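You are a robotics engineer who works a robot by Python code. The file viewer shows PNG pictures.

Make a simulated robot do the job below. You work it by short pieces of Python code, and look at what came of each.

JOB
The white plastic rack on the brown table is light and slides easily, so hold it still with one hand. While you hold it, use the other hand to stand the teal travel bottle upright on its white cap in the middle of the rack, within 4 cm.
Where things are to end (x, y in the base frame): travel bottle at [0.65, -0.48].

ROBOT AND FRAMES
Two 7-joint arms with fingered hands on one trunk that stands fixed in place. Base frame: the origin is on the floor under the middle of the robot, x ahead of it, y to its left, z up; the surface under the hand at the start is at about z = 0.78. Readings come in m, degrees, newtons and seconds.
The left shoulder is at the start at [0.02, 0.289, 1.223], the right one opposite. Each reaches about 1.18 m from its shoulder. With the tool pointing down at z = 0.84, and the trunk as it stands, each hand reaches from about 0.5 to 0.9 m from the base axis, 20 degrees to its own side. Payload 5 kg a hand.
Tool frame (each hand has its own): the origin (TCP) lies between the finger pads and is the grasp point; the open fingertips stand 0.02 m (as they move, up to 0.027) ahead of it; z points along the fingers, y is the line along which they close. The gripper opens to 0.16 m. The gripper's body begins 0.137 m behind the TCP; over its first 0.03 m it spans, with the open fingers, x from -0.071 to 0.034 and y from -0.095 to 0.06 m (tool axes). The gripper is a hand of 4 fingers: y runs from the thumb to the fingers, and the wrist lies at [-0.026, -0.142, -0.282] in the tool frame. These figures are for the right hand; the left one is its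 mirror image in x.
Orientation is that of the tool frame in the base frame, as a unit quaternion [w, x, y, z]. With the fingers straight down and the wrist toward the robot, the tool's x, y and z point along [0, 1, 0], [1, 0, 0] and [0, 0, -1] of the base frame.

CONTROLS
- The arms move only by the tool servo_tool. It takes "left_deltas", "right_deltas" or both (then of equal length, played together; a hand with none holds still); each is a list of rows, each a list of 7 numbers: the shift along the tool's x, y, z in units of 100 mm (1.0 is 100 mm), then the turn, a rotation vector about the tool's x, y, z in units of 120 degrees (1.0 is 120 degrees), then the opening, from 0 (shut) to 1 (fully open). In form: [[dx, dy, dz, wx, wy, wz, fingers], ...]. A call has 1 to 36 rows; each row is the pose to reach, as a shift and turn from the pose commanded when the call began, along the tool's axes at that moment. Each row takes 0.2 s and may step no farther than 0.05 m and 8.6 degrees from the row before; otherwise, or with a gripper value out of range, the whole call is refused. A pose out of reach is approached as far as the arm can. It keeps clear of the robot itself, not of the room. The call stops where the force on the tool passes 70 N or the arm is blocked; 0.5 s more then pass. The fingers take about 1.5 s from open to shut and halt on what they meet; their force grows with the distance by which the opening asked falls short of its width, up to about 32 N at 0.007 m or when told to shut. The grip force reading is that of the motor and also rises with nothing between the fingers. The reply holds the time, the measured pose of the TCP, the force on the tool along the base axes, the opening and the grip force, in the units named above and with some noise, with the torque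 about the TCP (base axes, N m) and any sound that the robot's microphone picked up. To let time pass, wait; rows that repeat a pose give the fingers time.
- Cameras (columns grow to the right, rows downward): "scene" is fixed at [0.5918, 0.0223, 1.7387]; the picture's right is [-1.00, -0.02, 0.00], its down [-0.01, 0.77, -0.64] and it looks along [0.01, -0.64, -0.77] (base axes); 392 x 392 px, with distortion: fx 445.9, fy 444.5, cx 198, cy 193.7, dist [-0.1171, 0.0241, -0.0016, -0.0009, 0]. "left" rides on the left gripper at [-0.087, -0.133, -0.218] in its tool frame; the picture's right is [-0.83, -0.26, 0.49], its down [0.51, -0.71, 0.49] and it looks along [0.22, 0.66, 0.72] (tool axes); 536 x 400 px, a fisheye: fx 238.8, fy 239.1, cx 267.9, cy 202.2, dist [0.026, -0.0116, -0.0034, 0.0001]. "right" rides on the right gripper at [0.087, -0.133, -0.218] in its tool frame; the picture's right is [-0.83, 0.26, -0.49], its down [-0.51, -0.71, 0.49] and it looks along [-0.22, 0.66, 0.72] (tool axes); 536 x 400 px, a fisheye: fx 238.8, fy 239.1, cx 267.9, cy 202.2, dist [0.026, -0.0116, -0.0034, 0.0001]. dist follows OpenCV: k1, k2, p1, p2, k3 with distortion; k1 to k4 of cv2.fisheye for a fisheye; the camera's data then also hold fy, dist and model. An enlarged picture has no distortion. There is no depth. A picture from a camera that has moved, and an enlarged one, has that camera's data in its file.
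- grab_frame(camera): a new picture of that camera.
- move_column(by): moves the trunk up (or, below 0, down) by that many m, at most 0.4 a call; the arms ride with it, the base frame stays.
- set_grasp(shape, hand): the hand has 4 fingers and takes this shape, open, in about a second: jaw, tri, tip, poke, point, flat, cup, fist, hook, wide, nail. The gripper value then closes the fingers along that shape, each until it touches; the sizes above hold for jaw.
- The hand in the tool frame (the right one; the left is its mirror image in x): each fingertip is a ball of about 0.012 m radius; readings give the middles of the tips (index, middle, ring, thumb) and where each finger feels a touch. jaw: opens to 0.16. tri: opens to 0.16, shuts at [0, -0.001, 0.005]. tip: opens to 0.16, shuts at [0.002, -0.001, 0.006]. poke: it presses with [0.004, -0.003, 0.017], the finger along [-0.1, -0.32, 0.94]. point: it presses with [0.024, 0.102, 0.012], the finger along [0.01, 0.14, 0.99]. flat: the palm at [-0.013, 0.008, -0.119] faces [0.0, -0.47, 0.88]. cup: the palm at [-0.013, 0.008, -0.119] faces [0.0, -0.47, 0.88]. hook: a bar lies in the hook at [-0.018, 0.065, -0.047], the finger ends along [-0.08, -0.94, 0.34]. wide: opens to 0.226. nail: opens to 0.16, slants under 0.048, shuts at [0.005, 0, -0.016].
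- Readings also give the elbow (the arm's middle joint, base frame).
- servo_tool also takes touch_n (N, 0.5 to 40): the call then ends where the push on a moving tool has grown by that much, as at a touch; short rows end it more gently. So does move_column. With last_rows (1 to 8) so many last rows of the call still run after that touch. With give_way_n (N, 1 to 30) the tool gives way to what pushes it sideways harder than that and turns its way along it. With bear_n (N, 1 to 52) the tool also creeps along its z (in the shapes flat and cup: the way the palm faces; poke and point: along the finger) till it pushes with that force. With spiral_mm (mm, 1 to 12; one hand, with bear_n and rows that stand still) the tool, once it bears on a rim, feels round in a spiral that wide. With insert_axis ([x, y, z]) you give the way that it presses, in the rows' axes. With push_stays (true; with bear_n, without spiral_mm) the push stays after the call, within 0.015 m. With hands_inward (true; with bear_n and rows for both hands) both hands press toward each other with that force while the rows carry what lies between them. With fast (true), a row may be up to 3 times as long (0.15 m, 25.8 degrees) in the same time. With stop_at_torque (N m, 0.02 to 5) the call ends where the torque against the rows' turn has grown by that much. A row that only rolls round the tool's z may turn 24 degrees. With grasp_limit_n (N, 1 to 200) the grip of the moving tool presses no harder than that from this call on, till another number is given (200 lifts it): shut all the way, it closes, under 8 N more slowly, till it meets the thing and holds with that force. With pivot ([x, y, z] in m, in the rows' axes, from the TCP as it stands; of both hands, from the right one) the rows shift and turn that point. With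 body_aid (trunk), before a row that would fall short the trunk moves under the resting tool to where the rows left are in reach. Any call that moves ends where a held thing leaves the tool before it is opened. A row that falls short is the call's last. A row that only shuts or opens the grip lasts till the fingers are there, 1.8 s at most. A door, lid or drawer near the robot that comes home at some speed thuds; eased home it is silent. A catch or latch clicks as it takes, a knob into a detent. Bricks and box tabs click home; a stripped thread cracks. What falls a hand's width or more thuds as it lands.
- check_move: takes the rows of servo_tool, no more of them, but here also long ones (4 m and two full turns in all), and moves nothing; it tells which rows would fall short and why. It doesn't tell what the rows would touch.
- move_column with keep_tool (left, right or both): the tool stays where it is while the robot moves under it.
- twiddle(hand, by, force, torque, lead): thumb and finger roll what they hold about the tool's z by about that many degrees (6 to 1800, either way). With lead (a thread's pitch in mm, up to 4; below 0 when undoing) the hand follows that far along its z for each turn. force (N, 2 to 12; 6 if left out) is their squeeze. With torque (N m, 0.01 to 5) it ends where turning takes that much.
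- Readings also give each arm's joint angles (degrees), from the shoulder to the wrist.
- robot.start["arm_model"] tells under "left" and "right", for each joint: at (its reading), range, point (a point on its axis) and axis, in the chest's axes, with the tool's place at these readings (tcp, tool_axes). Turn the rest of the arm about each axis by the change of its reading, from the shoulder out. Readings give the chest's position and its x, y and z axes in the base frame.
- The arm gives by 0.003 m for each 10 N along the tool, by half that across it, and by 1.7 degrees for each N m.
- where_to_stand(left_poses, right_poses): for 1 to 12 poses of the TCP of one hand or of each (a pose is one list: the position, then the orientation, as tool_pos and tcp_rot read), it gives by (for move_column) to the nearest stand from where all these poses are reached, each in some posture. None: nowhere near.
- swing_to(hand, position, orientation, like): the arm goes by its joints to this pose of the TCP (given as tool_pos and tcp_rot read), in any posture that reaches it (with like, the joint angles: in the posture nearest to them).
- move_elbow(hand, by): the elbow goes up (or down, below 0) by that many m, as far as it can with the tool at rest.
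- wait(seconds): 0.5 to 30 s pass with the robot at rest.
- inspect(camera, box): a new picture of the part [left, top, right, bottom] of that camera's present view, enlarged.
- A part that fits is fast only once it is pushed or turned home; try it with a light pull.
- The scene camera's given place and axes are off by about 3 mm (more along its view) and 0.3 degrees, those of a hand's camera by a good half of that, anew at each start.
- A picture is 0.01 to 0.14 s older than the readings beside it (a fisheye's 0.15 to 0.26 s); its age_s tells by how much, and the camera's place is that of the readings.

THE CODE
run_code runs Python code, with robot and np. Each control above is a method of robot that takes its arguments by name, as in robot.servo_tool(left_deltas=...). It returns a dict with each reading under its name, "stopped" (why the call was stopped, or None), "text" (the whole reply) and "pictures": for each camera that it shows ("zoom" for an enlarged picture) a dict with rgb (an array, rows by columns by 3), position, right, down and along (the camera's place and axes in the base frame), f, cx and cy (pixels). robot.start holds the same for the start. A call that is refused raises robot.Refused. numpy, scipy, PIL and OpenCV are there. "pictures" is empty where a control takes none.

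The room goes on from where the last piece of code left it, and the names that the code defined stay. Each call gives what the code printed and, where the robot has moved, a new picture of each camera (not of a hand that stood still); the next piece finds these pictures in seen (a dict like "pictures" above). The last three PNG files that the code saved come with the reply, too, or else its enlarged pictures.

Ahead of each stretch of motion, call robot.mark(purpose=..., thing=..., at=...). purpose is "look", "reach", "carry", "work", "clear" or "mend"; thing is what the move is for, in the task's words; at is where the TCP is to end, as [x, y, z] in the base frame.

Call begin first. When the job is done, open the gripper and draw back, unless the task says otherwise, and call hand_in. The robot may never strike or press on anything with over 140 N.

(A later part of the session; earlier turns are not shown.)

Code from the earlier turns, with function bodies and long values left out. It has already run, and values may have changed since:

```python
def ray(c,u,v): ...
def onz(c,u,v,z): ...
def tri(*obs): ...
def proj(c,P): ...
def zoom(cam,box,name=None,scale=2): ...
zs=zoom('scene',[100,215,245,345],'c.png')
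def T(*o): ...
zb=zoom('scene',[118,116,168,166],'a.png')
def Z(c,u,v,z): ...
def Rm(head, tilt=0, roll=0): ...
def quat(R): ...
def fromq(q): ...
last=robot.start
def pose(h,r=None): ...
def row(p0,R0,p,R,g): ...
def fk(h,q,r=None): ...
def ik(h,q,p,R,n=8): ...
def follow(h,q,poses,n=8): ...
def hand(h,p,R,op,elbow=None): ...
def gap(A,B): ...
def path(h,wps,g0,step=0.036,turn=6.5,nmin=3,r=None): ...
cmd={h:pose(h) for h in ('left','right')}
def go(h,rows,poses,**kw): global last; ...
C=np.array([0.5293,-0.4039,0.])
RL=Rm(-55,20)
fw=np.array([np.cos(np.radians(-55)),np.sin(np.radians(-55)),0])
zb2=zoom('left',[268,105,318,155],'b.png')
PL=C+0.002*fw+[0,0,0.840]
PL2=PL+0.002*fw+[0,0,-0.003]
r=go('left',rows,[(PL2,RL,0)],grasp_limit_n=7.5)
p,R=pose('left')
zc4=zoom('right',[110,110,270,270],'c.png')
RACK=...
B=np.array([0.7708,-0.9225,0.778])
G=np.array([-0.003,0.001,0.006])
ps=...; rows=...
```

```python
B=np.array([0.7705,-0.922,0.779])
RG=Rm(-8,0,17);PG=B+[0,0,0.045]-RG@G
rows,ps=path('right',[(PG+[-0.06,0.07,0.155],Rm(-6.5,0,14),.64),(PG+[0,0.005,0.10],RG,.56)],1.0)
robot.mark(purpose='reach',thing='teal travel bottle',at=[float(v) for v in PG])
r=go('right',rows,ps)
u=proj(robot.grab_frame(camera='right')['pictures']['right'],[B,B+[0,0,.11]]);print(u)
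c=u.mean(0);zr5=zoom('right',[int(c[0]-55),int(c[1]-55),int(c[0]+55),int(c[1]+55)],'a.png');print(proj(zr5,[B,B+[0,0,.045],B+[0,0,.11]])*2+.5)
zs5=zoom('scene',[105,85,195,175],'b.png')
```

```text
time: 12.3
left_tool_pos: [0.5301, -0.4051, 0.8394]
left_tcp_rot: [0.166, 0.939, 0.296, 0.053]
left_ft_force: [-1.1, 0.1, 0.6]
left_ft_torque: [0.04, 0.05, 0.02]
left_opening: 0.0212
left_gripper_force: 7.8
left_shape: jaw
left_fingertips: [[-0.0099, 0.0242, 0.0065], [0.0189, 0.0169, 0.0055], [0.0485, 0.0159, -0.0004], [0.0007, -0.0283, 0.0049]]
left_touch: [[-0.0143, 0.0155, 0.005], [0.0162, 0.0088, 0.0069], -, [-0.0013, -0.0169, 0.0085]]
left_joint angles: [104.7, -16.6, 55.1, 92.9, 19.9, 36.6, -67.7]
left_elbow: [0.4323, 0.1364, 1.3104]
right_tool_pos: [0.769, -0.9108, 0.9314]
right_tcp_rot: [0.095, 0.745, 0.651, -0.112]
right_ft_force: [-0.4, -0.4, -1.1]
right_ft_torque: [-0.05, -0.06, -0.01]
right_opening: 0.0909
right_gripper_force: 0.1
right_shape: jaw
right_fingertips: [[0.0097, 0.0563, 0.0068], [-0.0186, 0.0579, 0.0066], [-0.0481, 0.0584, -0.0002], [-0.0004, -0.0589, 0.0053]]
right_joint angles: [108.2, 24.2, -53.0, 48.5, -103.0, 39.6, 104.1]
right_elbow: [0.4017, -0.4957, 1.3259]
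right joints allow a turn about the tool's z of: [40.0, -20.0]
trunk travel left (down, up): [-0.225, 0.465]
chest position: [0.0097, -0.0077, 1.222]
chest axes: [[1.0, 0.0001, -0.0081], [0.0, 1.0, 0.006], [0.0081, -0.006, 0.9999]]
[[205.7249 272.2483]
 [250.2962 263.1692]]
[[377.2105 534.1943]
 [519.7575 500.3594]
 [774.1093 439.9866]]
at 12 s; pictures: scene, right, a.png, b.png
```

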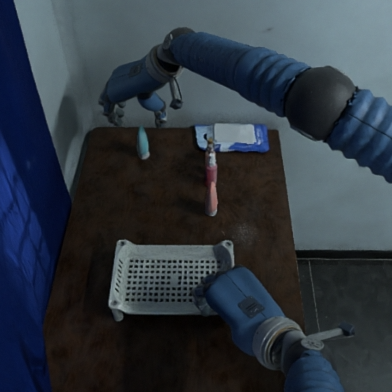

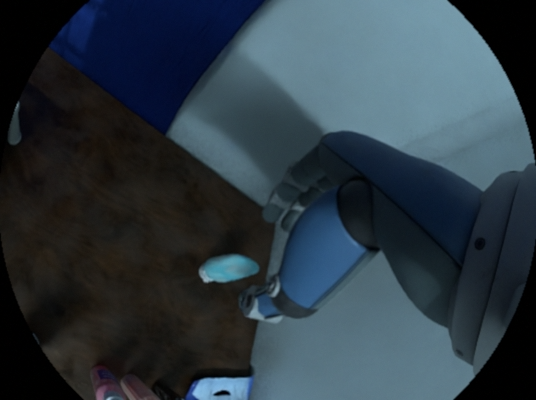

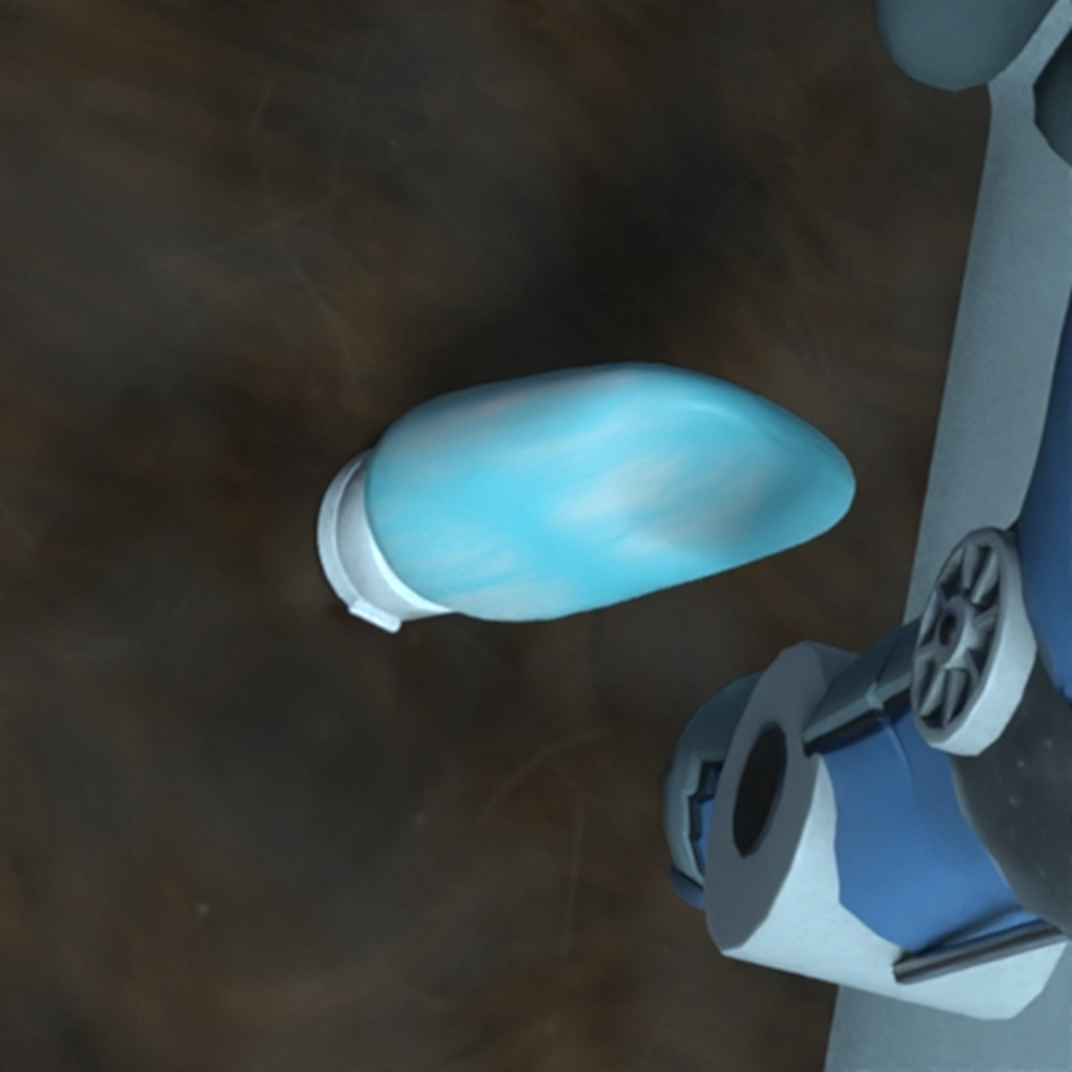

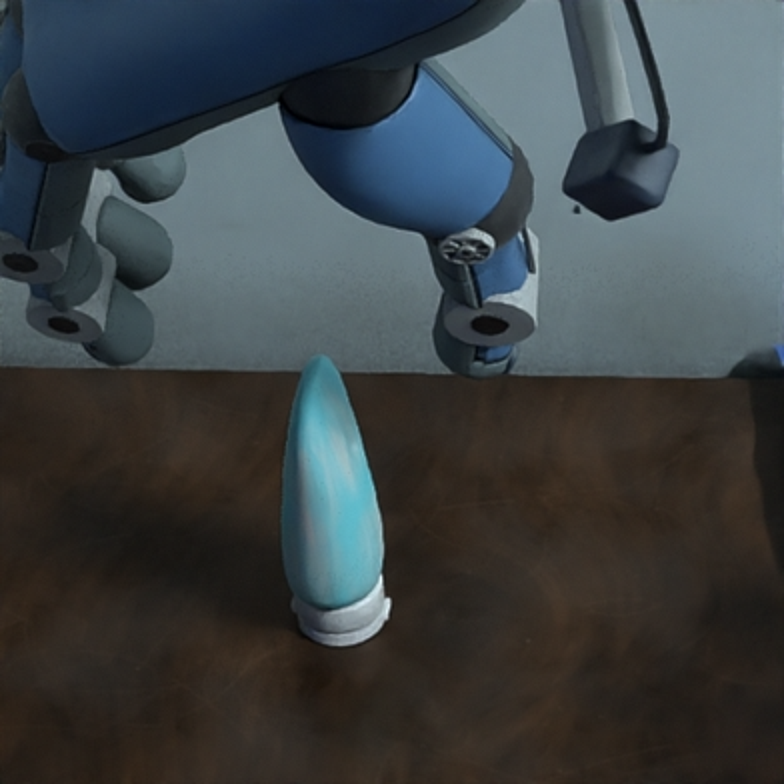

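```python
print(T((zb,405,620),(zb2,611,800),(zr5,388,538)))
B=np.array([0.7708,-0.9225,0.780]);PG=B+[0,0,0.044]-RG@G
PGc=PG+[0.001,-0.001,-0.002]
rows,ps=path('right',[(PGc,RG,.42)],.56,step=.025)
r=go('right',rows,ps)
p,R=pose('right');print('tips',np.array(r['right_fingertips'])@R.T+p, 'axis in tool',R.T@(B+[0,0,.044]-p))
zr6=zoom('right',[190,190,330,330],'a.png');zs6=zoom('scene',[105,95,185,175],'b.png');zl6=zoom('left',[255,85,320,150],'c.png')
```

```text
(array([ 0.7708, -0.9234,  0.7791]), [0.001, 0.0005, 0.0008])
time: 14.0
left_tool_pos: [0.53, -0.405, 0.8395]
left_tcp_rot: [0.166, 0.939, 0.296, 0.053]
left_ft_force: [0.0, -0.1, -0.1]
left_ft_torque: [0.06, 0.0, -0.01]
left_opening: 0.0212
left_gripper_force: 7.6
left_shape: jaw
left_fingertips: [[-0.0099, 0.0242, 0.0065], [0.0189, 0.0169, 0.0055], [0.0485, 0.0159, -0.0004], [0.0007, -0.0283, 0.0049]]
left_touch: [[-0.014, 0.0147, 0.0054], [0.0155, 0.0077, 0.0066], -, [-0.0015, -0.0177, 0.0089]]
left_joint angles: [104.5, -16.6, 55.1, 92.8, 19.7, 36.6, -67.6]
left_elbow: [0.4329, 0.1344, 1.3117]
right_tool_pos: [0.7696, -0.9162, 0.8292]
right_tcp_rot: [0.097, 0.746, 0.649, -0.113]
right_ft_force: [0.0, -0.5, 0.6]
right_ft_torque: [-0.02, 0.01, -0.02]
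right_opening: 0.0659
right_gripper_force: 0.1
right_shape: jaw
right_fingertips: [[0.0114, 0.0462, 0.0061], [-0.0199, 0.0459, 0.0071], [-0.0483, 0.0466, -0.001], [0.0001, -0.0465, 0.0048]]
right_joint angles: [99.2, 27.5, -46.3, 43.8, -99.3, 34.0, 100.5]
right_elbow: [0.4054, -0.5157, 1.2647]
right joints allow a turn about the tool's z of: [40.0, -10.0]
trunk travel left (down, up): [-0.225, 0.465]
chest position: [0.0095, -0.0082, 1.223]
chest axes: [[1.0, 0.0, -0.0081], [0.0, 1.0, 0.0062], [0.0081, -0.0062, 0.9999]]
tips [[ 0.8166 -0.9136  0.8199]
 [ 0.8121 -0.9435  0.8282]
 [ 0.8094 -0.9681  0.8443]
 [ 0.7234 -0.9111  0.8247]] axis in tool [-0.0043  0.0021  0.0068]
at 14 s; pictures: scene, right, a.png, b.png, c.png
```

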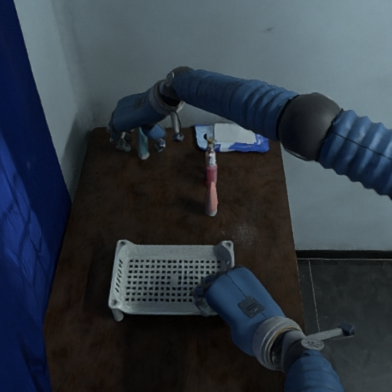

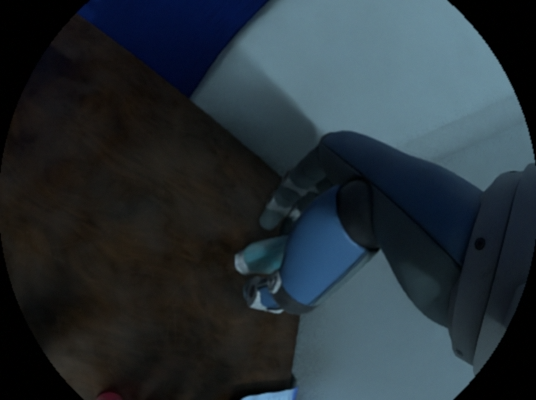

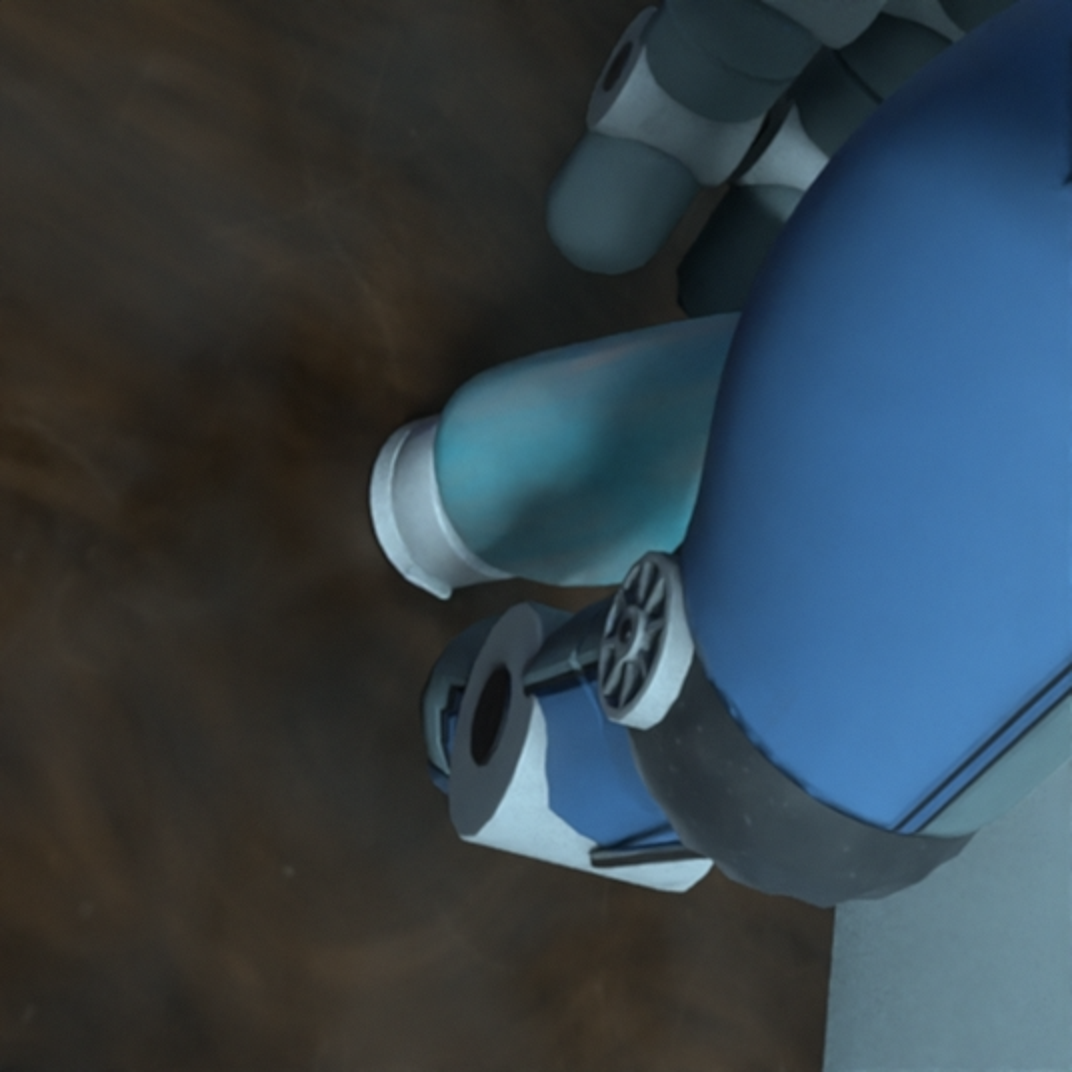

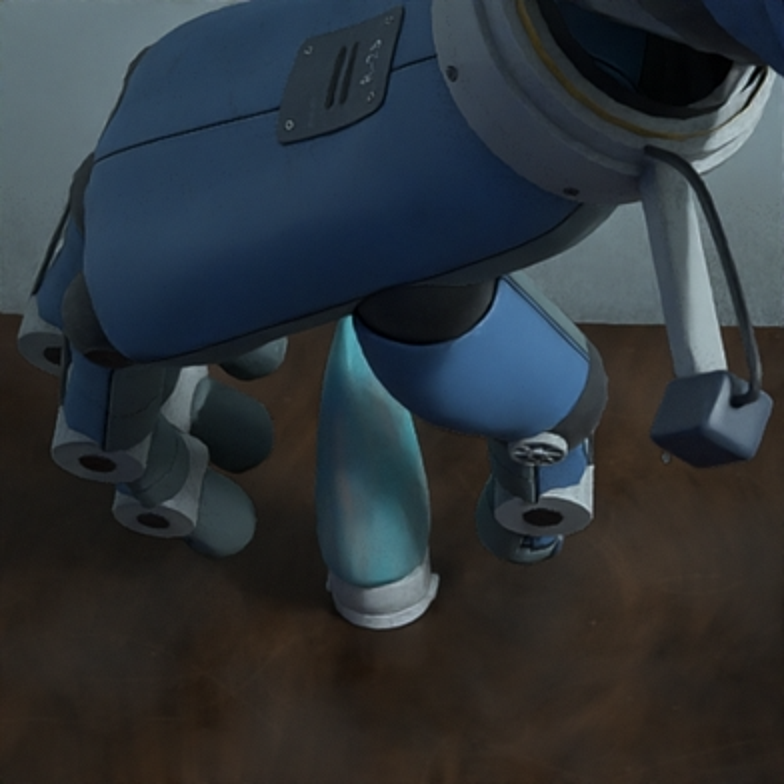

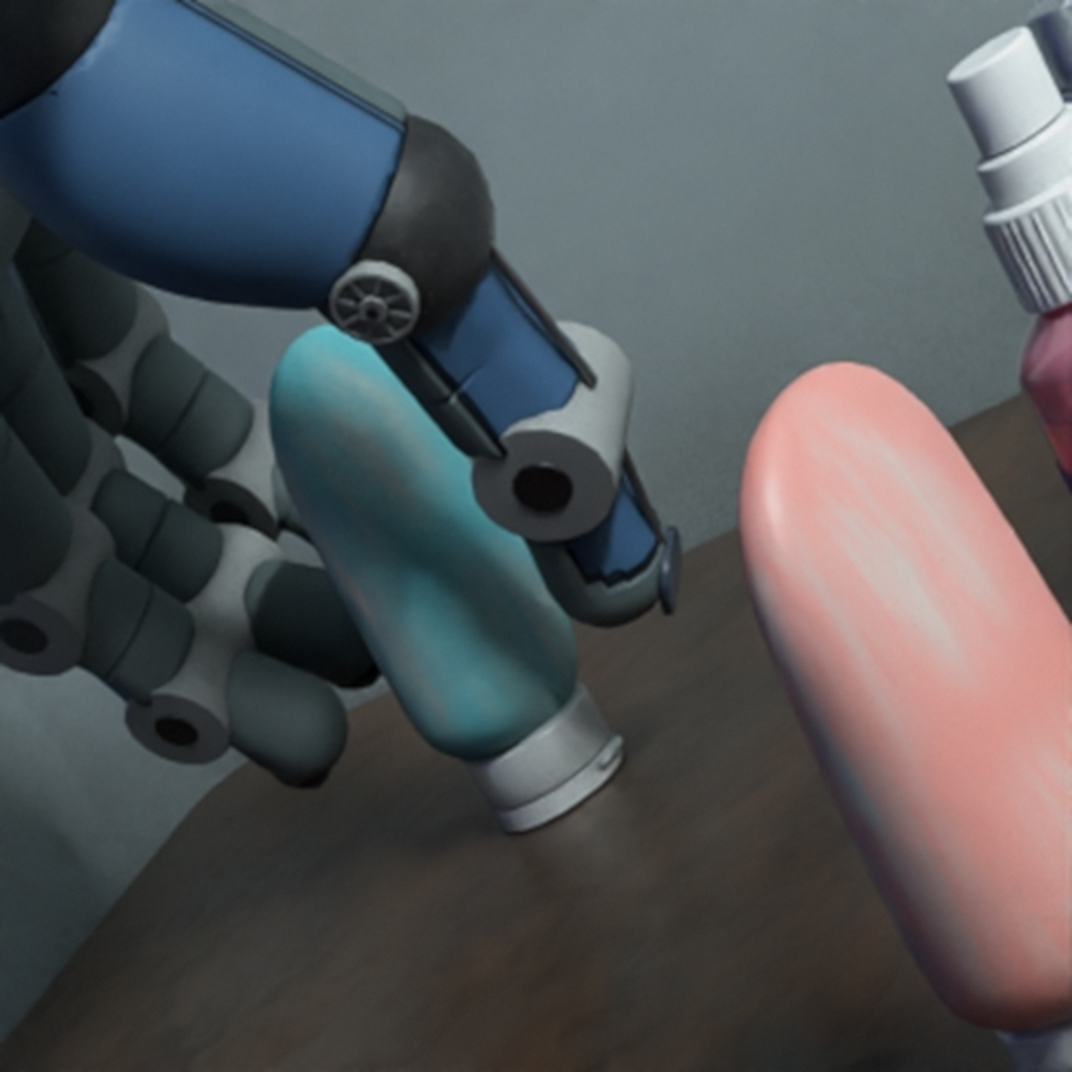

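```python
rows=[[0,0,0,0,0,0,0]]*3
r=go('right',rows,[(*cmd['right'],0)],grasp_limit_n=7.5)
p,R=pose('right');print('tips',np.array(r['right_fingertips'])@R.T+p)
zr7=zoom('right',[190,190,330,330],'a.png');zs7=zoom('scene',[105,95,185,175],'b.png');zl7=zoom('left',[255,85,320,150],'c.png')
```

```text
time: 16.1
left_tool_pos: [0.53, -0.405, 0.8395]
left_tcp_rot: [0.166, 0.939, 0.296, 0.053]
left_ft_force: [-0.2, -0.1, 0.2]
left_mean force: [0.02, 0.15, 0.06]
left_ft_torque: [0.05, -0.01, 0.01]
left_opening: 0.0212
left_gripper_force: 7.5
left_shape: jaw
left_fingertips: [[-0.0099, 0.0242, 0.0065], [0.0189, 0.0169, 0.0055], [0.0485, 0.0159, -0.0004], [0.0007, -0.0283, 0.0049]]
left_touch: [[-0.0141, 0.0154, 0.0049], [0.0154, 0.0083, 0.0069], -, [-0.0009, -0.0163, 0.0095]]
left_joint angles: [104.5, -16.6, 55.1, 92.8, 19.8, 36.6, -67.6]
left_elbow: [0.4329, 0.1344, 1.3117]
right_tool_pos: [0.7696, -0.916, 0.8294]
right_tcp_rot: [0.095, 0.745, 0.65, -0.112]
right_ft_force: [0.0, 0.0, 1.3]
right_mean force: [-0.05, 0.09, 0.02]
right_ft_torque: [-0.01, 0.0, -0.02]
right_opening: 0.0236
right_gripper_force: 7.7
right_shape: jaw
right_fingertips: [[0.0106, 0.0239, 0.0073], [-0.0201, 0.0226, 0.007], [-0.0476, 0.0178, 0.0007], [0.0003, -0.0271, 0.0048]]
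right_touch: [[0.0085, 0.0138, 0.0078], [-0.0173, 0.0126, 0.0068], -, [0.0005, -0.016, 0.0067]]
right_joint angles: [99.2, 27.5, -46.2, 43.8, -99.2, 34.0, 100.5]
right_elbow: [0.4029, -0.5175, 1.2649]
right joints allow a turn about the tool's z of: [40.0, -10.0]
trunk travel left (down, up): [-0.225, 0.465]
chest position: [0.0094, -0.0081, 1.223]
chest axes: [[1.0, 0.0, -0.008], [0.0, 1.0, 0.0061], [0.008, -0.0061, 0.9999]]
tips [[ 0.7943 -0.9113  0.8192]
 [ 0.7891 -0.9401  0.8285]
 [ 0.7811 -0.9638  0.8425]
 [ 0.7426 -0.9134  0.8248]]
at 16 s; pictures: scene, right, a.png, b.png, c.png
```

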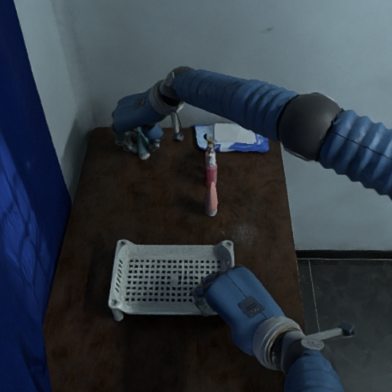

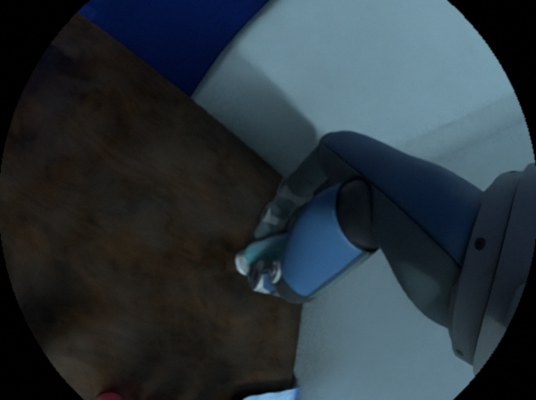

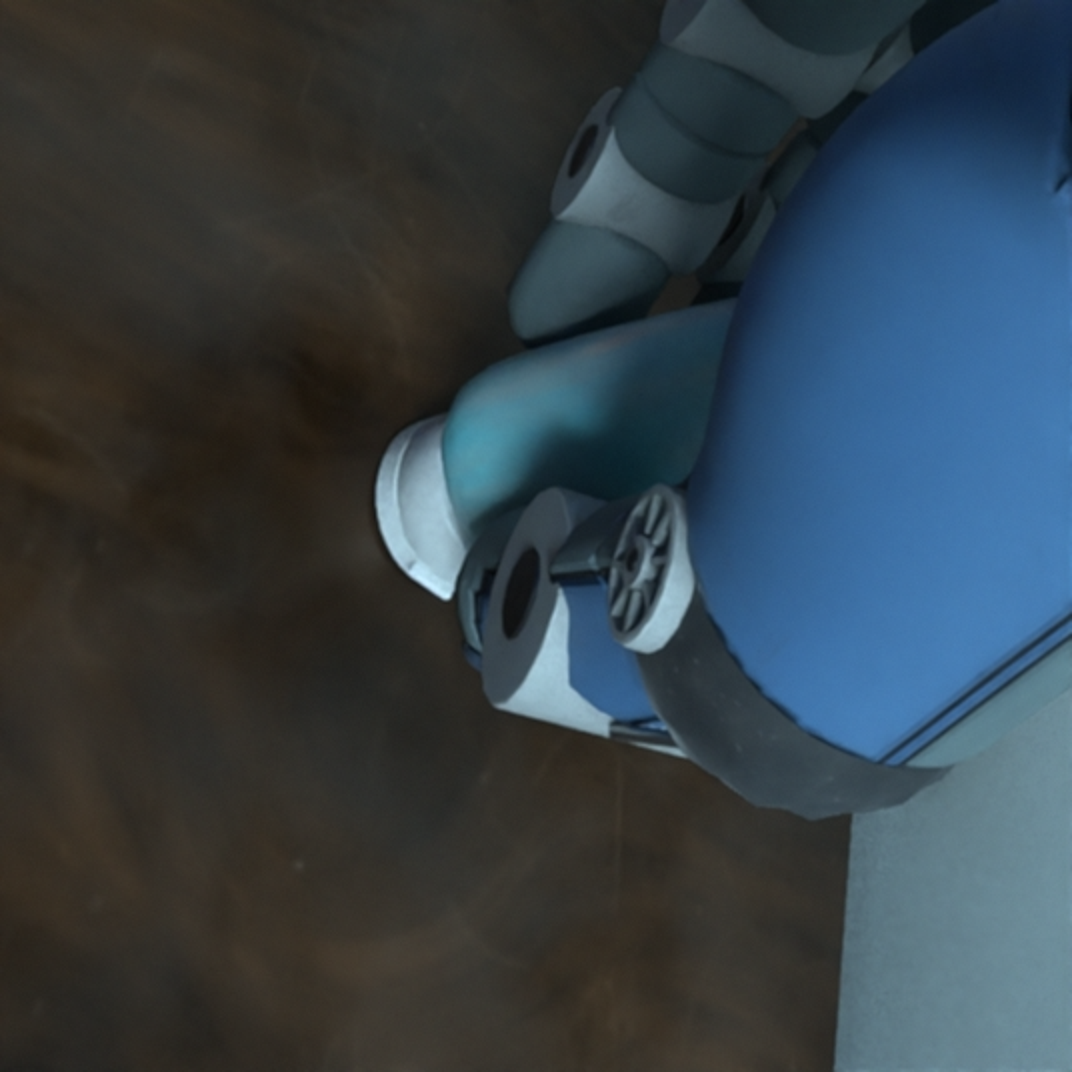

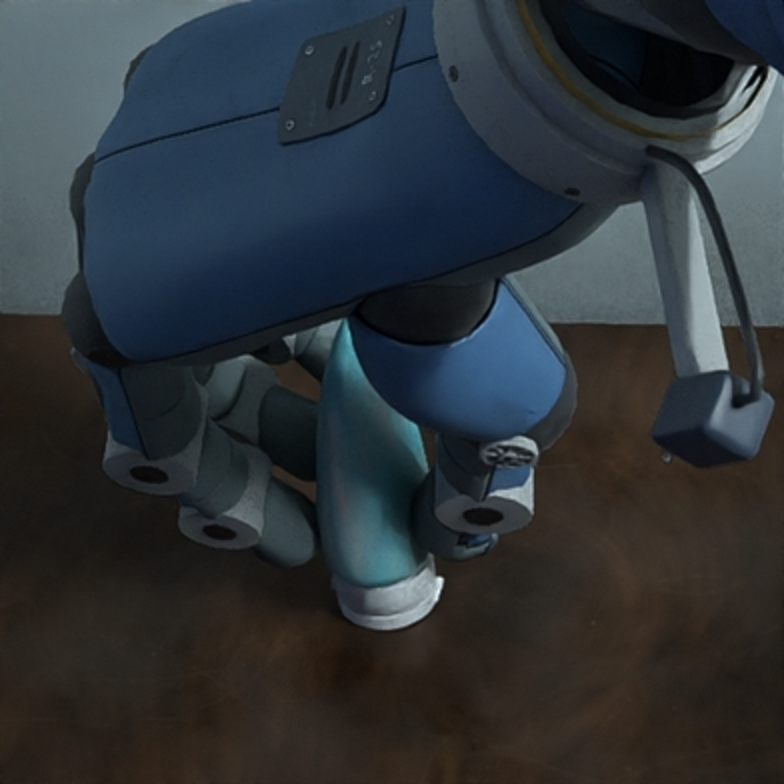

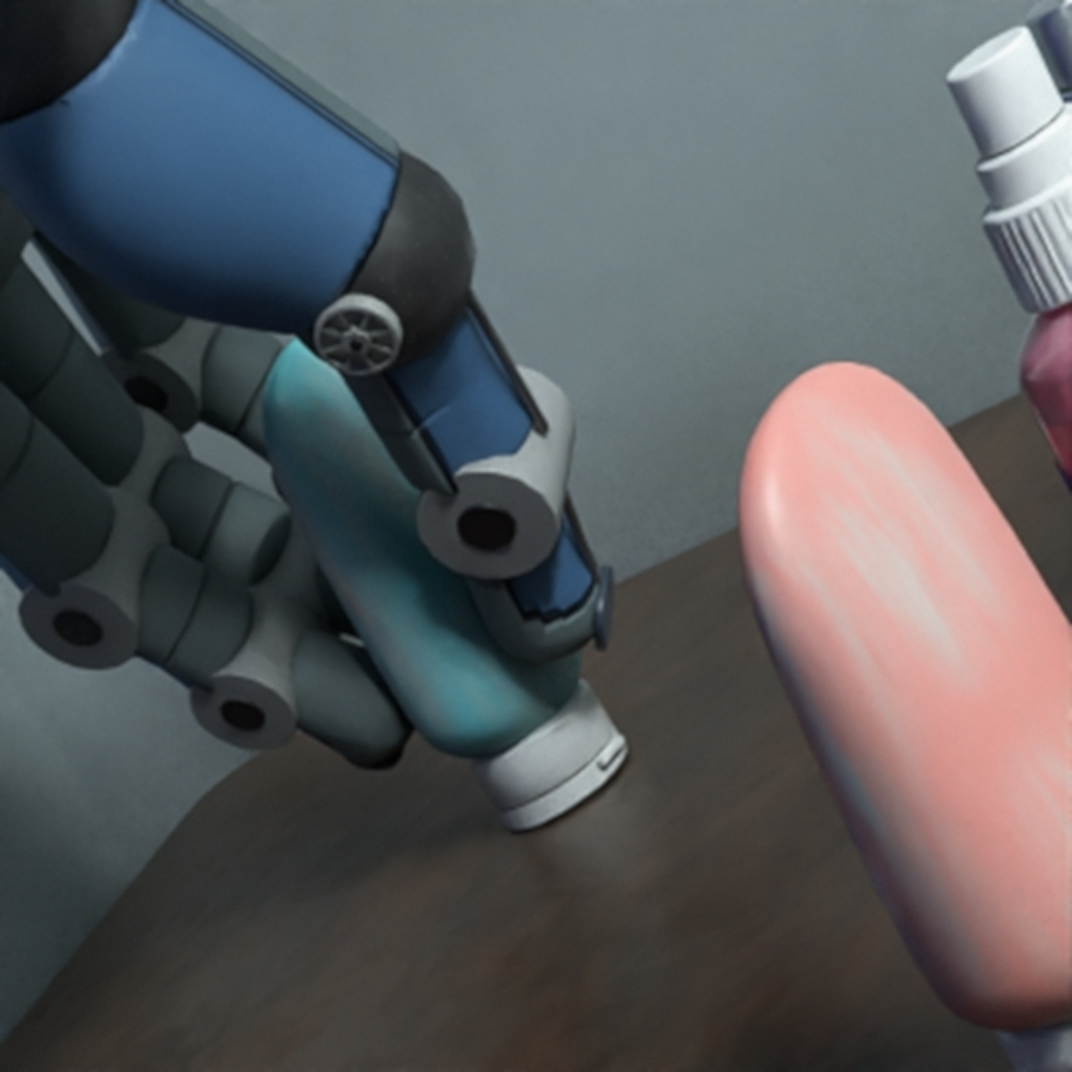

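```python
p,R=pose('right');Bn=np.array([0.7700,-0.9228,0.779]);bt=R.T@(Bn-p);print(bt)
SL=hand('left',*pose('left'),.022,np.array(last['left_elbow']))
OBS=np.array([[x,y,z,r] for x,y,t,r in [(0.568,-0.711,.89,.022),(0.57,-0.815,.92,.02),(0.571,-0.856,.9,.02),(0.572,-0.897,.88,.02)] for z in np.linspace(.8,t-r,5)])
TGT=np.array([0.657,-0.481,0.8135])
for hd in (40,45,50):
    RP=Rm(hd,0,17);PP=TGT-RP@bt
    wp=[(PGc+[-0.002,0.006,0.045],RG,0),([0.752,-0.80,0.935],Rm(8,0,17),0),([0.695,-0.58,0.935],Rm(hd-6,0,17),0),(PP+[0.001,-0.003,0.045],RP,0),(PP+[0,0,0.02],RP,0)]
    rows,ps=path('right',wp,0,step=.032,turn=5)
    print(hd,PP,len(rows),robot.check_move(right_deltas=rows+[row(*cmd['right'],PP,RP,0)])['text'])
    print([gap(SL,hand('right',p,R,.03))[0] for p,R,g in ps],gap(SL,hand('right',PP,RP,.07)))
    print([gap(OBS,hand('right',p,R,.03))[0] for p,R,g in ps])
print(np.array([p+R@bt for p,R,_ in ps]))
```

```text
[0.0083 0.0015 0.0502]
40 [ 0.6515 -0.4768  0.8639] 20 every row is in reach
right fingertips at the last pose, as now bent (base frame): [[0.664, -0.453, 0.855], [0.682, -0.476, 0.864], [0.694, -0.498, 0.879], [0.631, -0.492, 0.86]]
[0.3, 0.304, 0.306, 0.298, 0.285, 0.269, 0.25, 0.231, 0.213, 0.196, 0.18, 0.165, 0.15, 0.136, 0.122, 0.101, 0.073, 0.049, 0.039, 0.037] (0.03, 14, 45)
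[0.106, 0.119, 0.125, 0.126, 0.124, 0.122, 0.121, 0.122, 0.125, 0.117, 0.113, 0.115, 0.122, 0.133, 0.148, 0.164, 0.181, 0.191, 0.189, 0.188]
45 [ 0.6511 -0.4773  0.8639] 20 every row is in reach
right fingertips at the last pose, as now bent (base frame): [[0.662, -0.452, 0.855], [0.682, -0.474, 0.864], [0.696, -0.495, 0.879], [0.632, -0.495, 0.86]]
[0.3, 0.304, 0.306, 0.298, 0.285, 0.269, 0.251, 0.232, 0.216, 0.202, 0.188, 0.175, 0.162, 0.149, 0.129, 0.099, 0.071, 0.053, 0.043, 0.041] (0.033, 14, 11)
[0.106, 0.119, 0.125, 0.126, 0.124, 0.122, 0.121, 0.122, 0.126, 0.117, 0.114, 0.115, 0.122, 0.133, 0.147, 0.162, 0.179, 0.188, 0.186, 0.184]
50 [ 0.6508 -0.4778  0.8639] 21 every row is in reach
right fingertips at the last pose, as now bent (base frame): [[0.659, -0.452, 0.855], [0.681, -0.472, 0.864], [0.697, -0.491, 0.879], [0.633, -0.497, 0.86]]
[0.3, 0.304, 0.306, 0.299, 0.286, 0.271, 0.253, 0.237, 0.224, 0.213, 0.204, 0.195, 0.185, 0.174, 0.151, 0.123, 0.094, 0.067, 0.049, 0.044, 0.041] (0.034, 14, 12)
[0.105, 0.119, 0.125, 0.126, 0.124, 0.122, 0.121, 0.121, 0.124, 0.121, 0.116, 0.114, 0.116, 0.123, 0.134, 0.147, 0.162, 0.178, 0.185, 0.182, 0.181]
[[ 0.7718 -0.9255  0.7848]
 [ 0.7711 -0.9234  0.8047]
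 [ 0.7688 -0.9135  0.8334]
 [ 0.7658 -0.8912  0.8541]
 [ 0.7625 -0.8647  0.8693]
 [ 0.7589 -0.8361  0.88  ]
 [ 0.7544 -0.806   0.8846]
 [ 0.7492 -0.7767  0.8846]
 [ 0.7439 -0.7499  0.8846]
 [ 0.7385 -0.7241  0.8846]
 [ 0.7327 -0.6983  0.8846]
 [ 0.7261 -0.6715  0.8846]
 [ 0.7184 -0.6424  0.8846]
 [ 0.7099 -0.6126  0.8846]
 [ 0.7005 -0.583   0.8846]
 [ 0.6895 -0.5543  0.8828]
 [ 0.6773 -0.5263  0.8782]
 [ 0.6648 -0.4993  0.8702]
 [ 0.6576 -0.4828  0.8539]
 [ 0.657  -0.4811  0.8386]
 [ 0.657  -0.481   0.8335]]
at 16 s; pictures: scene
```

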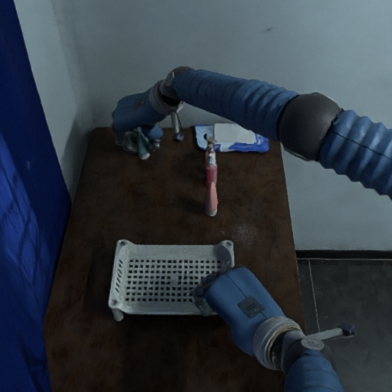

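```python
TGT=np.array([0.658,-0.481,0.8135]);hd=47
RP=Rm(hd,0,17);PP=TGT-RP@bt
wp=[(PGc+[-0.002,0.006,0.045],RG,0),([0.752,-0.80,0.935],Rm(8,0,17),0),([0.695,-0.58,0.935],Rm(hd-6,0,17),0),(PP+[0.001,-0.003,0.045],RP,0),(PP+[0,0,0.018],RP,0)]
rows,ps=path('right',wp,0,step=.032,turn=5)
robot.mark(purpose='carry',thing='teal travel bottle',at=[float(v) for v in PP])
r=go('right',rows,ps)
zr8=zoom('right',[190,190,330,330],'a.png');zs8=zoom('scene',[110,200,250,340],'b.png');zl8=zoom('left',[200,130,340,270],'c.png')
```

```text
time: 21.4
left_tool_pos: [0.53, -0.4049, 0.8395]
left_tcp_rot: [0.166, 0.939, 0.296, 0.053]
left_ft_force: [-0.1, -0.2, -0.5]
left_ft_torque: [0.07, 0.03, 0.0]
left_opening: 0.0212
left_gripper_force: 7.6
left_shape: jaw
left_fingertips: [[-0.0099, 0.0242, 0.0065], [0.0186, 0.0172, 0.0063], [0.0485, 0.0159, -0.0004], [0.0005, -0.0281, 0.0055]]
left_touch: [[-0.0146, 0.0143, 0.004], [0.0155, 0.0081, 0.007], -, [-0.0003, -0.0169, 0.0082]]
left_joint angles: [104.8, -16.9, 55.1, 92.5, 20.3, 36.3, -67.8]
left_elbow: [0.4314, 0.1348, 1.3099]
right_tool_pos: [0.6518, -0.4764, 0.8845]
right_tcp_rot: [0.137, 0.363, 0.92, -0.056]
right_ft_force: [0.5, -0.1, -1.0]
right_ft_torque: [0.02, 0.01, -0.01]
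right_opening: 0.0238
right_gripper_force: 7.2
right_shape: jaw
right_fingertips: [[0.0108, 0.0235, 0.0063], [-0.0194, 0.0232, 0.0069], [-0.0476, 0.0178, 0.0007], [0.0003, -0.0271, 0.0048]]
right_touch: [[0.0095, 0.0138, 0.0082], [-0.0172, 0.0128, 0.0071], -, [0.0002, -0.0159, 0.0061]]
right_joint angles: [137.4, 12.0, -24.6, 110.6, -84.1, 37.6, 16.3]
right_elbow: [0.3362, -0.3964, 1.5247]
right joints allow a turn about the tool's z of: [110.0, -160.0]
trunk travel left (down, up): [-0.225, 0.465]
chest position: [0.0081, -0.0042, 1.222]
chest axes: [[1.0, 0.0, -0.0073], [0.0, 1.0, 0.0042], [0.0073, -0.0042, 1.0]]
at 21 s; pictures: scene, right, a.png, b.png, c.png
```

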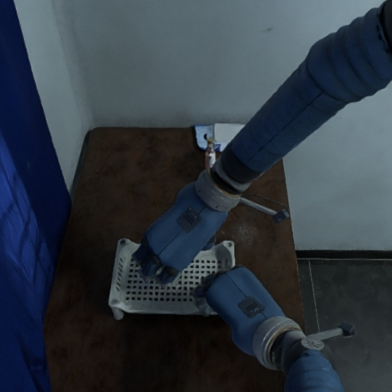

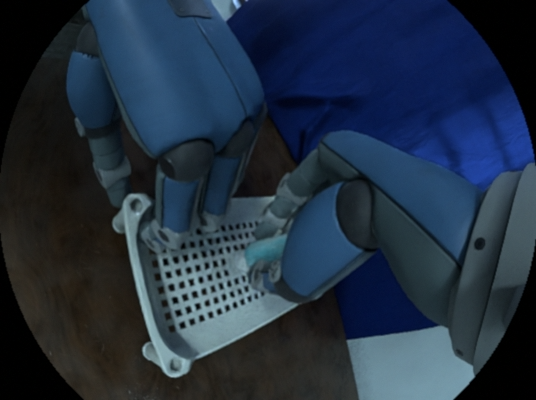

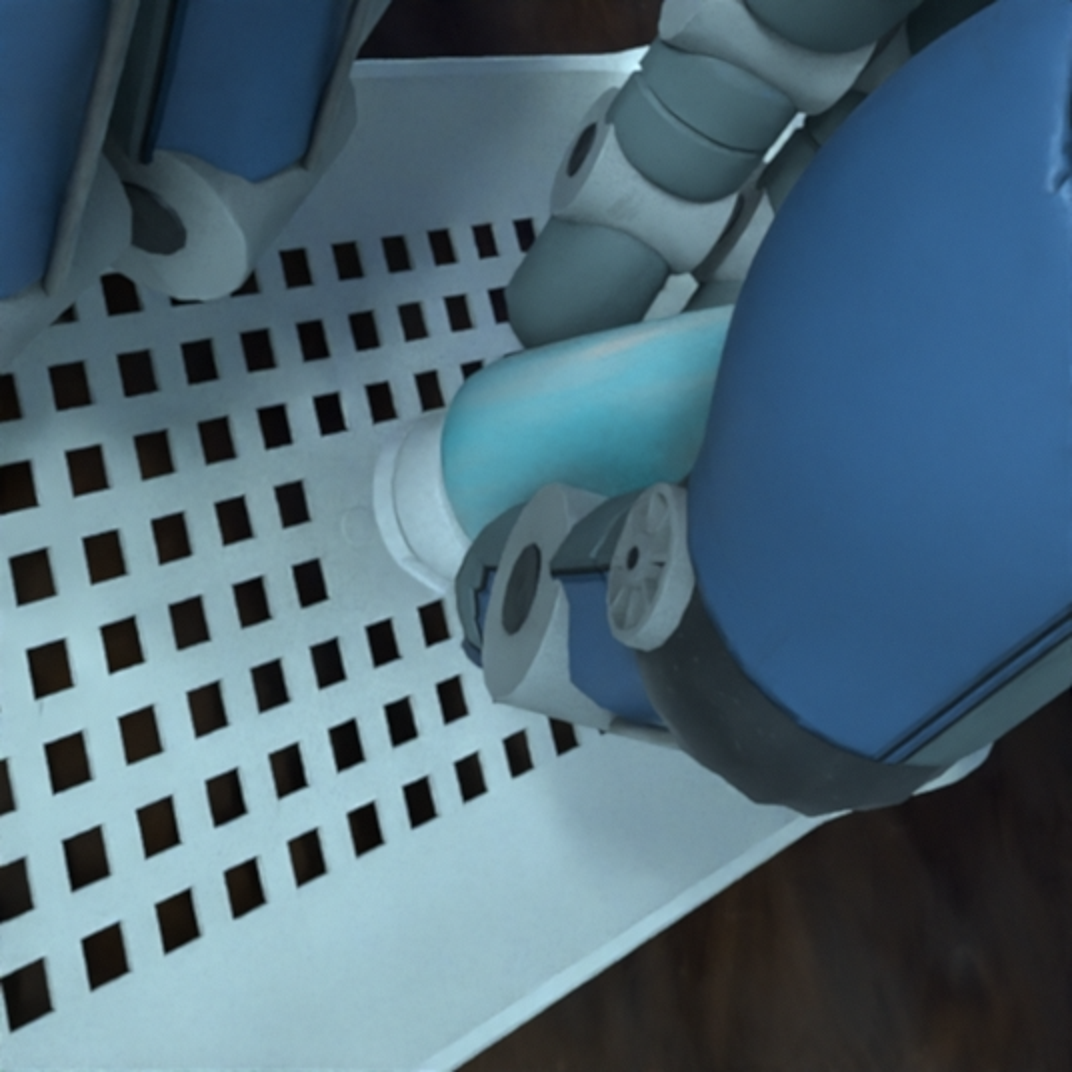

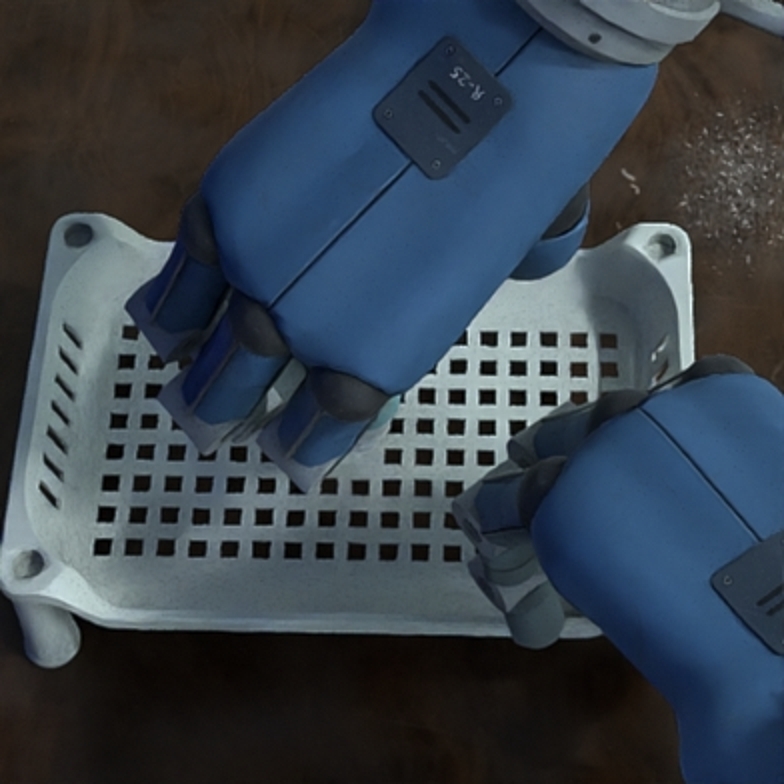

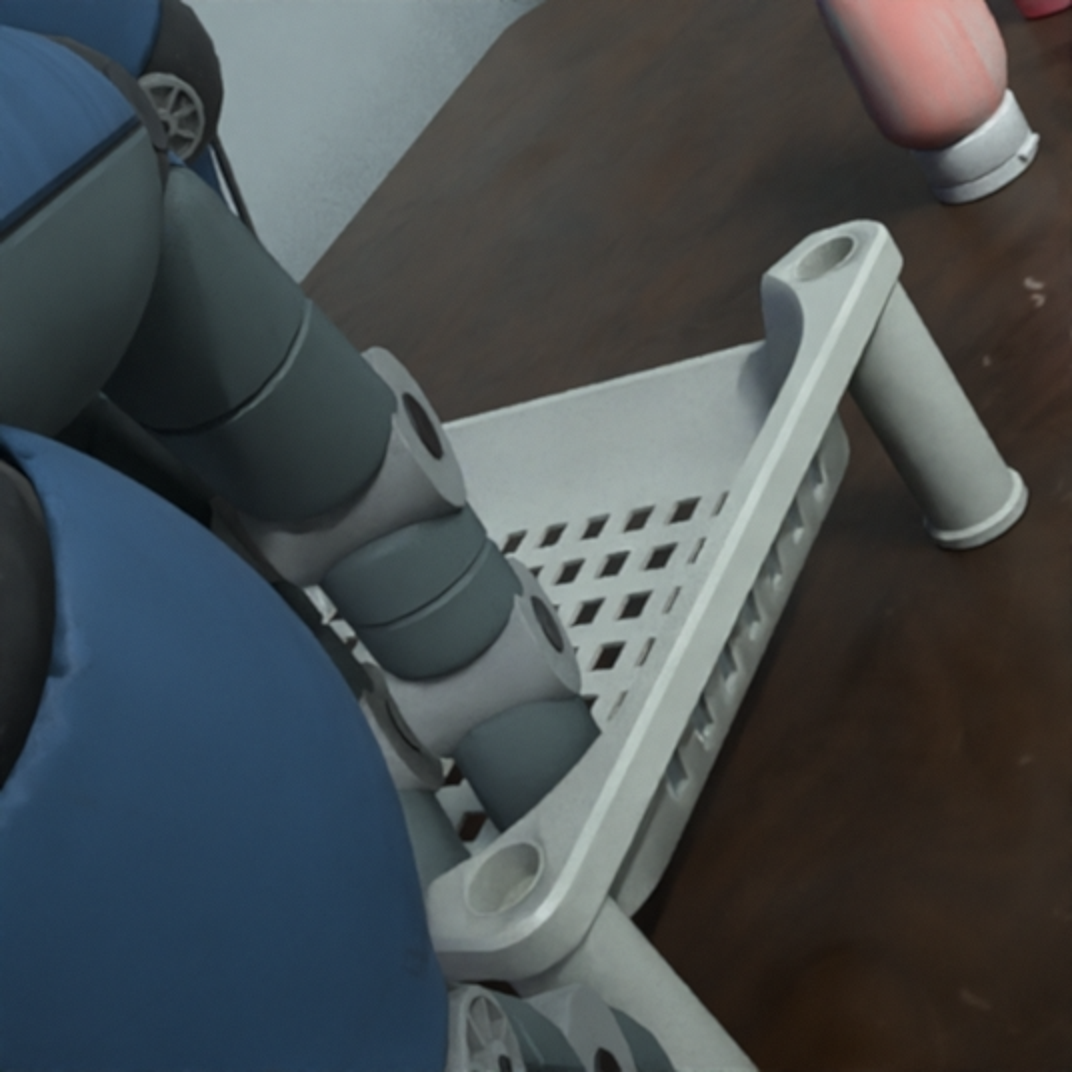

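```python
print('now',Z(zs8,26,563,.85),Z(zs8,78,235,.85),Z(zs8,662,246,.85))
print('start',Z(zs,75,517,.85),Z(zs,117,196,.85),Z(zs,686,197,.85))
print('centre now',Z(zr8,357,526,.8135))
p,R=pose('right');print('base',p+R@bt)
print('h1 now',Z(zs8,103,547,.8135),'start',Z(zs,146,499,.8135))
zf=zoom('scene',[100,285,140,325],'a.png')
print(proj(zf,[[0.7826,-0.3995,0.849],[0.7826,-0.3995,0.780]])*2+.5)
```

```text
now [ 0.7821 -0.4072  0.85  ] [ 0.7807 -0.561   0.85  ] [ 0.5276 -0.5592  0.85  ]
start [ 0.7825 -0.4012  0.85  ] [ 0.7851 -0.555   0.85  ] [ 0.5317 -0.5585  0.85  ]
centre now [ 0.6563 -0.4821  0.8135]
base [ 0.6577 -0.4801  0.8341]
h1 now [ 0.7592 -0.4325  0.8135] start [ 0.7615 -0.4273  0.8135]
[[261.8198 383.0095]
 [346.7186 637.4461]]
at 21 s; pictures: a.png
```

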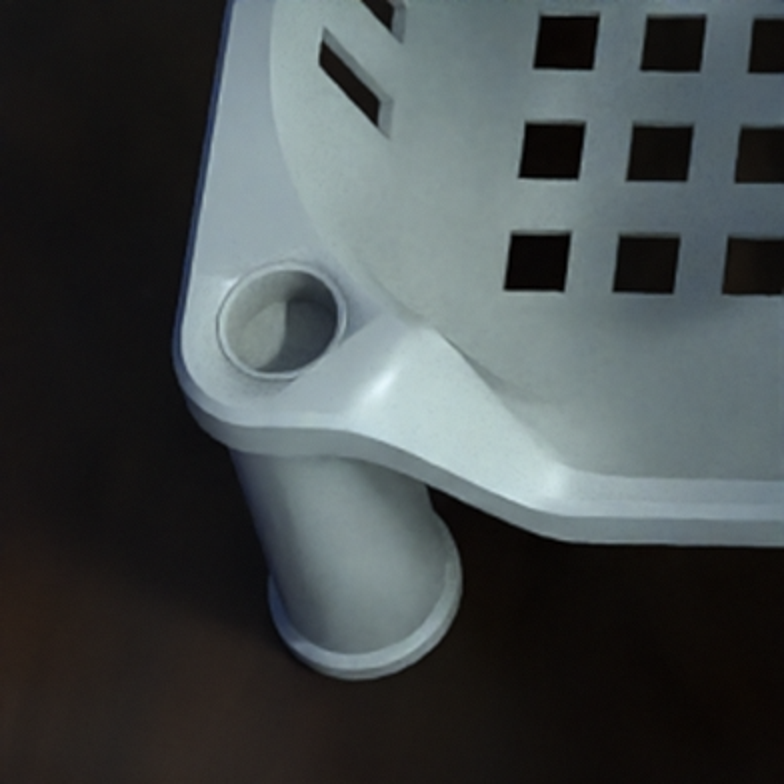

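```python
p0,R0=cmd['right']
dz=[0.005,0.010,0.014,0.0165,0.0185,0.020,0.0215,0.023,0.0245]
ps=[(p0+np.array([-0.001,-0.001,0])*min(1,d/0.014)+[0,0,-d],RP,0) for d in dz]
rows=[[float(v) for v in row(p0,R0,p,R,0)] for p,R,g in ps]
r=go('right',rows,ps,touch_n=2.0)
p,R=pose('right');print('base',p+R@bt)
zr9=zoom('right',[190,190,330,330],'a.png')
```

```text
time: 23.4
left_tool_pos: [0.53, -0.4049, 0.8395]
left_tcp_rot: [0.166, 0.939, 0.296, 0.053]
left_ft_force: [0.1, 0.2, 0.5]
left_ft_torque: [0.07, 0.04, 0.02]
left_opening: 0.0212
left_gripper_force: 6.8
left_shape: jaw
left_fingertips: [[-0.0099, 0.0242, 0.0065], [0.0186, 0.0172, 0.0063], [0.0485, 0.0159, -0.0004], [0.0005, -0.0281, 0.0055]]
left_touch: [[-0.0143, 0.0146, 0.0042], [0.0163, 0.0081, 0.007], -, [-0.0007, -0.0172, 0.0077]]
left_joint angles: [104.8, -16.9, 55.1, 92.5, 20.3, 36.3, -67.8]
left_elbow: [0.4314, 0.1348, 1.3099]
right_tool_pos: [0.6507, -0.4773, 0.8658]
right_tcp_rot: [0.136, 0.363, 0.92, -0.056]
right_ft_force: [-0.5, -0.2, 0.5]
right_ft_torque: [0.02, -0.04, 0.02]
right_opening: 0.0238
right_gripper_force: 7.4
right_shape: jaw
right_fingertips: [[0.0108, 0.0235, 0.0063], [-0.0194, 0.0232, 0.0069], [-0.0476, 0.0178, 0.0007], [0.0003, -0.0271, 0.0048]]
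right_touch: [[0.0099, 0.0136, 0.0082], [-0.0176, 0.0134, 0.0066], -, [-0.0002, -0.0156, 0.0068]]
right_joint angles: [135.4, 13.0, -24.0, 110.3, -81.7, 37.7, 13.2]
right_elbow: [0.3435, -0.4033, 1.5072]
right joints allow a turn about the tool's z of: [110.0, -160.0]
trunk travel left (down, up): [-0.225, 0.465]
chest position: [0.008, -0.0042, 1.222]
chest axes: [[1.0, 0.0, -0.0072], [0.0, 1.0, 0.0042], [0.0072, -0.0042, 1.0]]
stopped in row 7 (right hand): the force on the tool changed by as much as was asked; the commanded pose now lies on the row's line, as far along as the tool got
base [ 0.6565 -0.4809  0.8154]
at 23 s; pictures: scene, right, a.png
```

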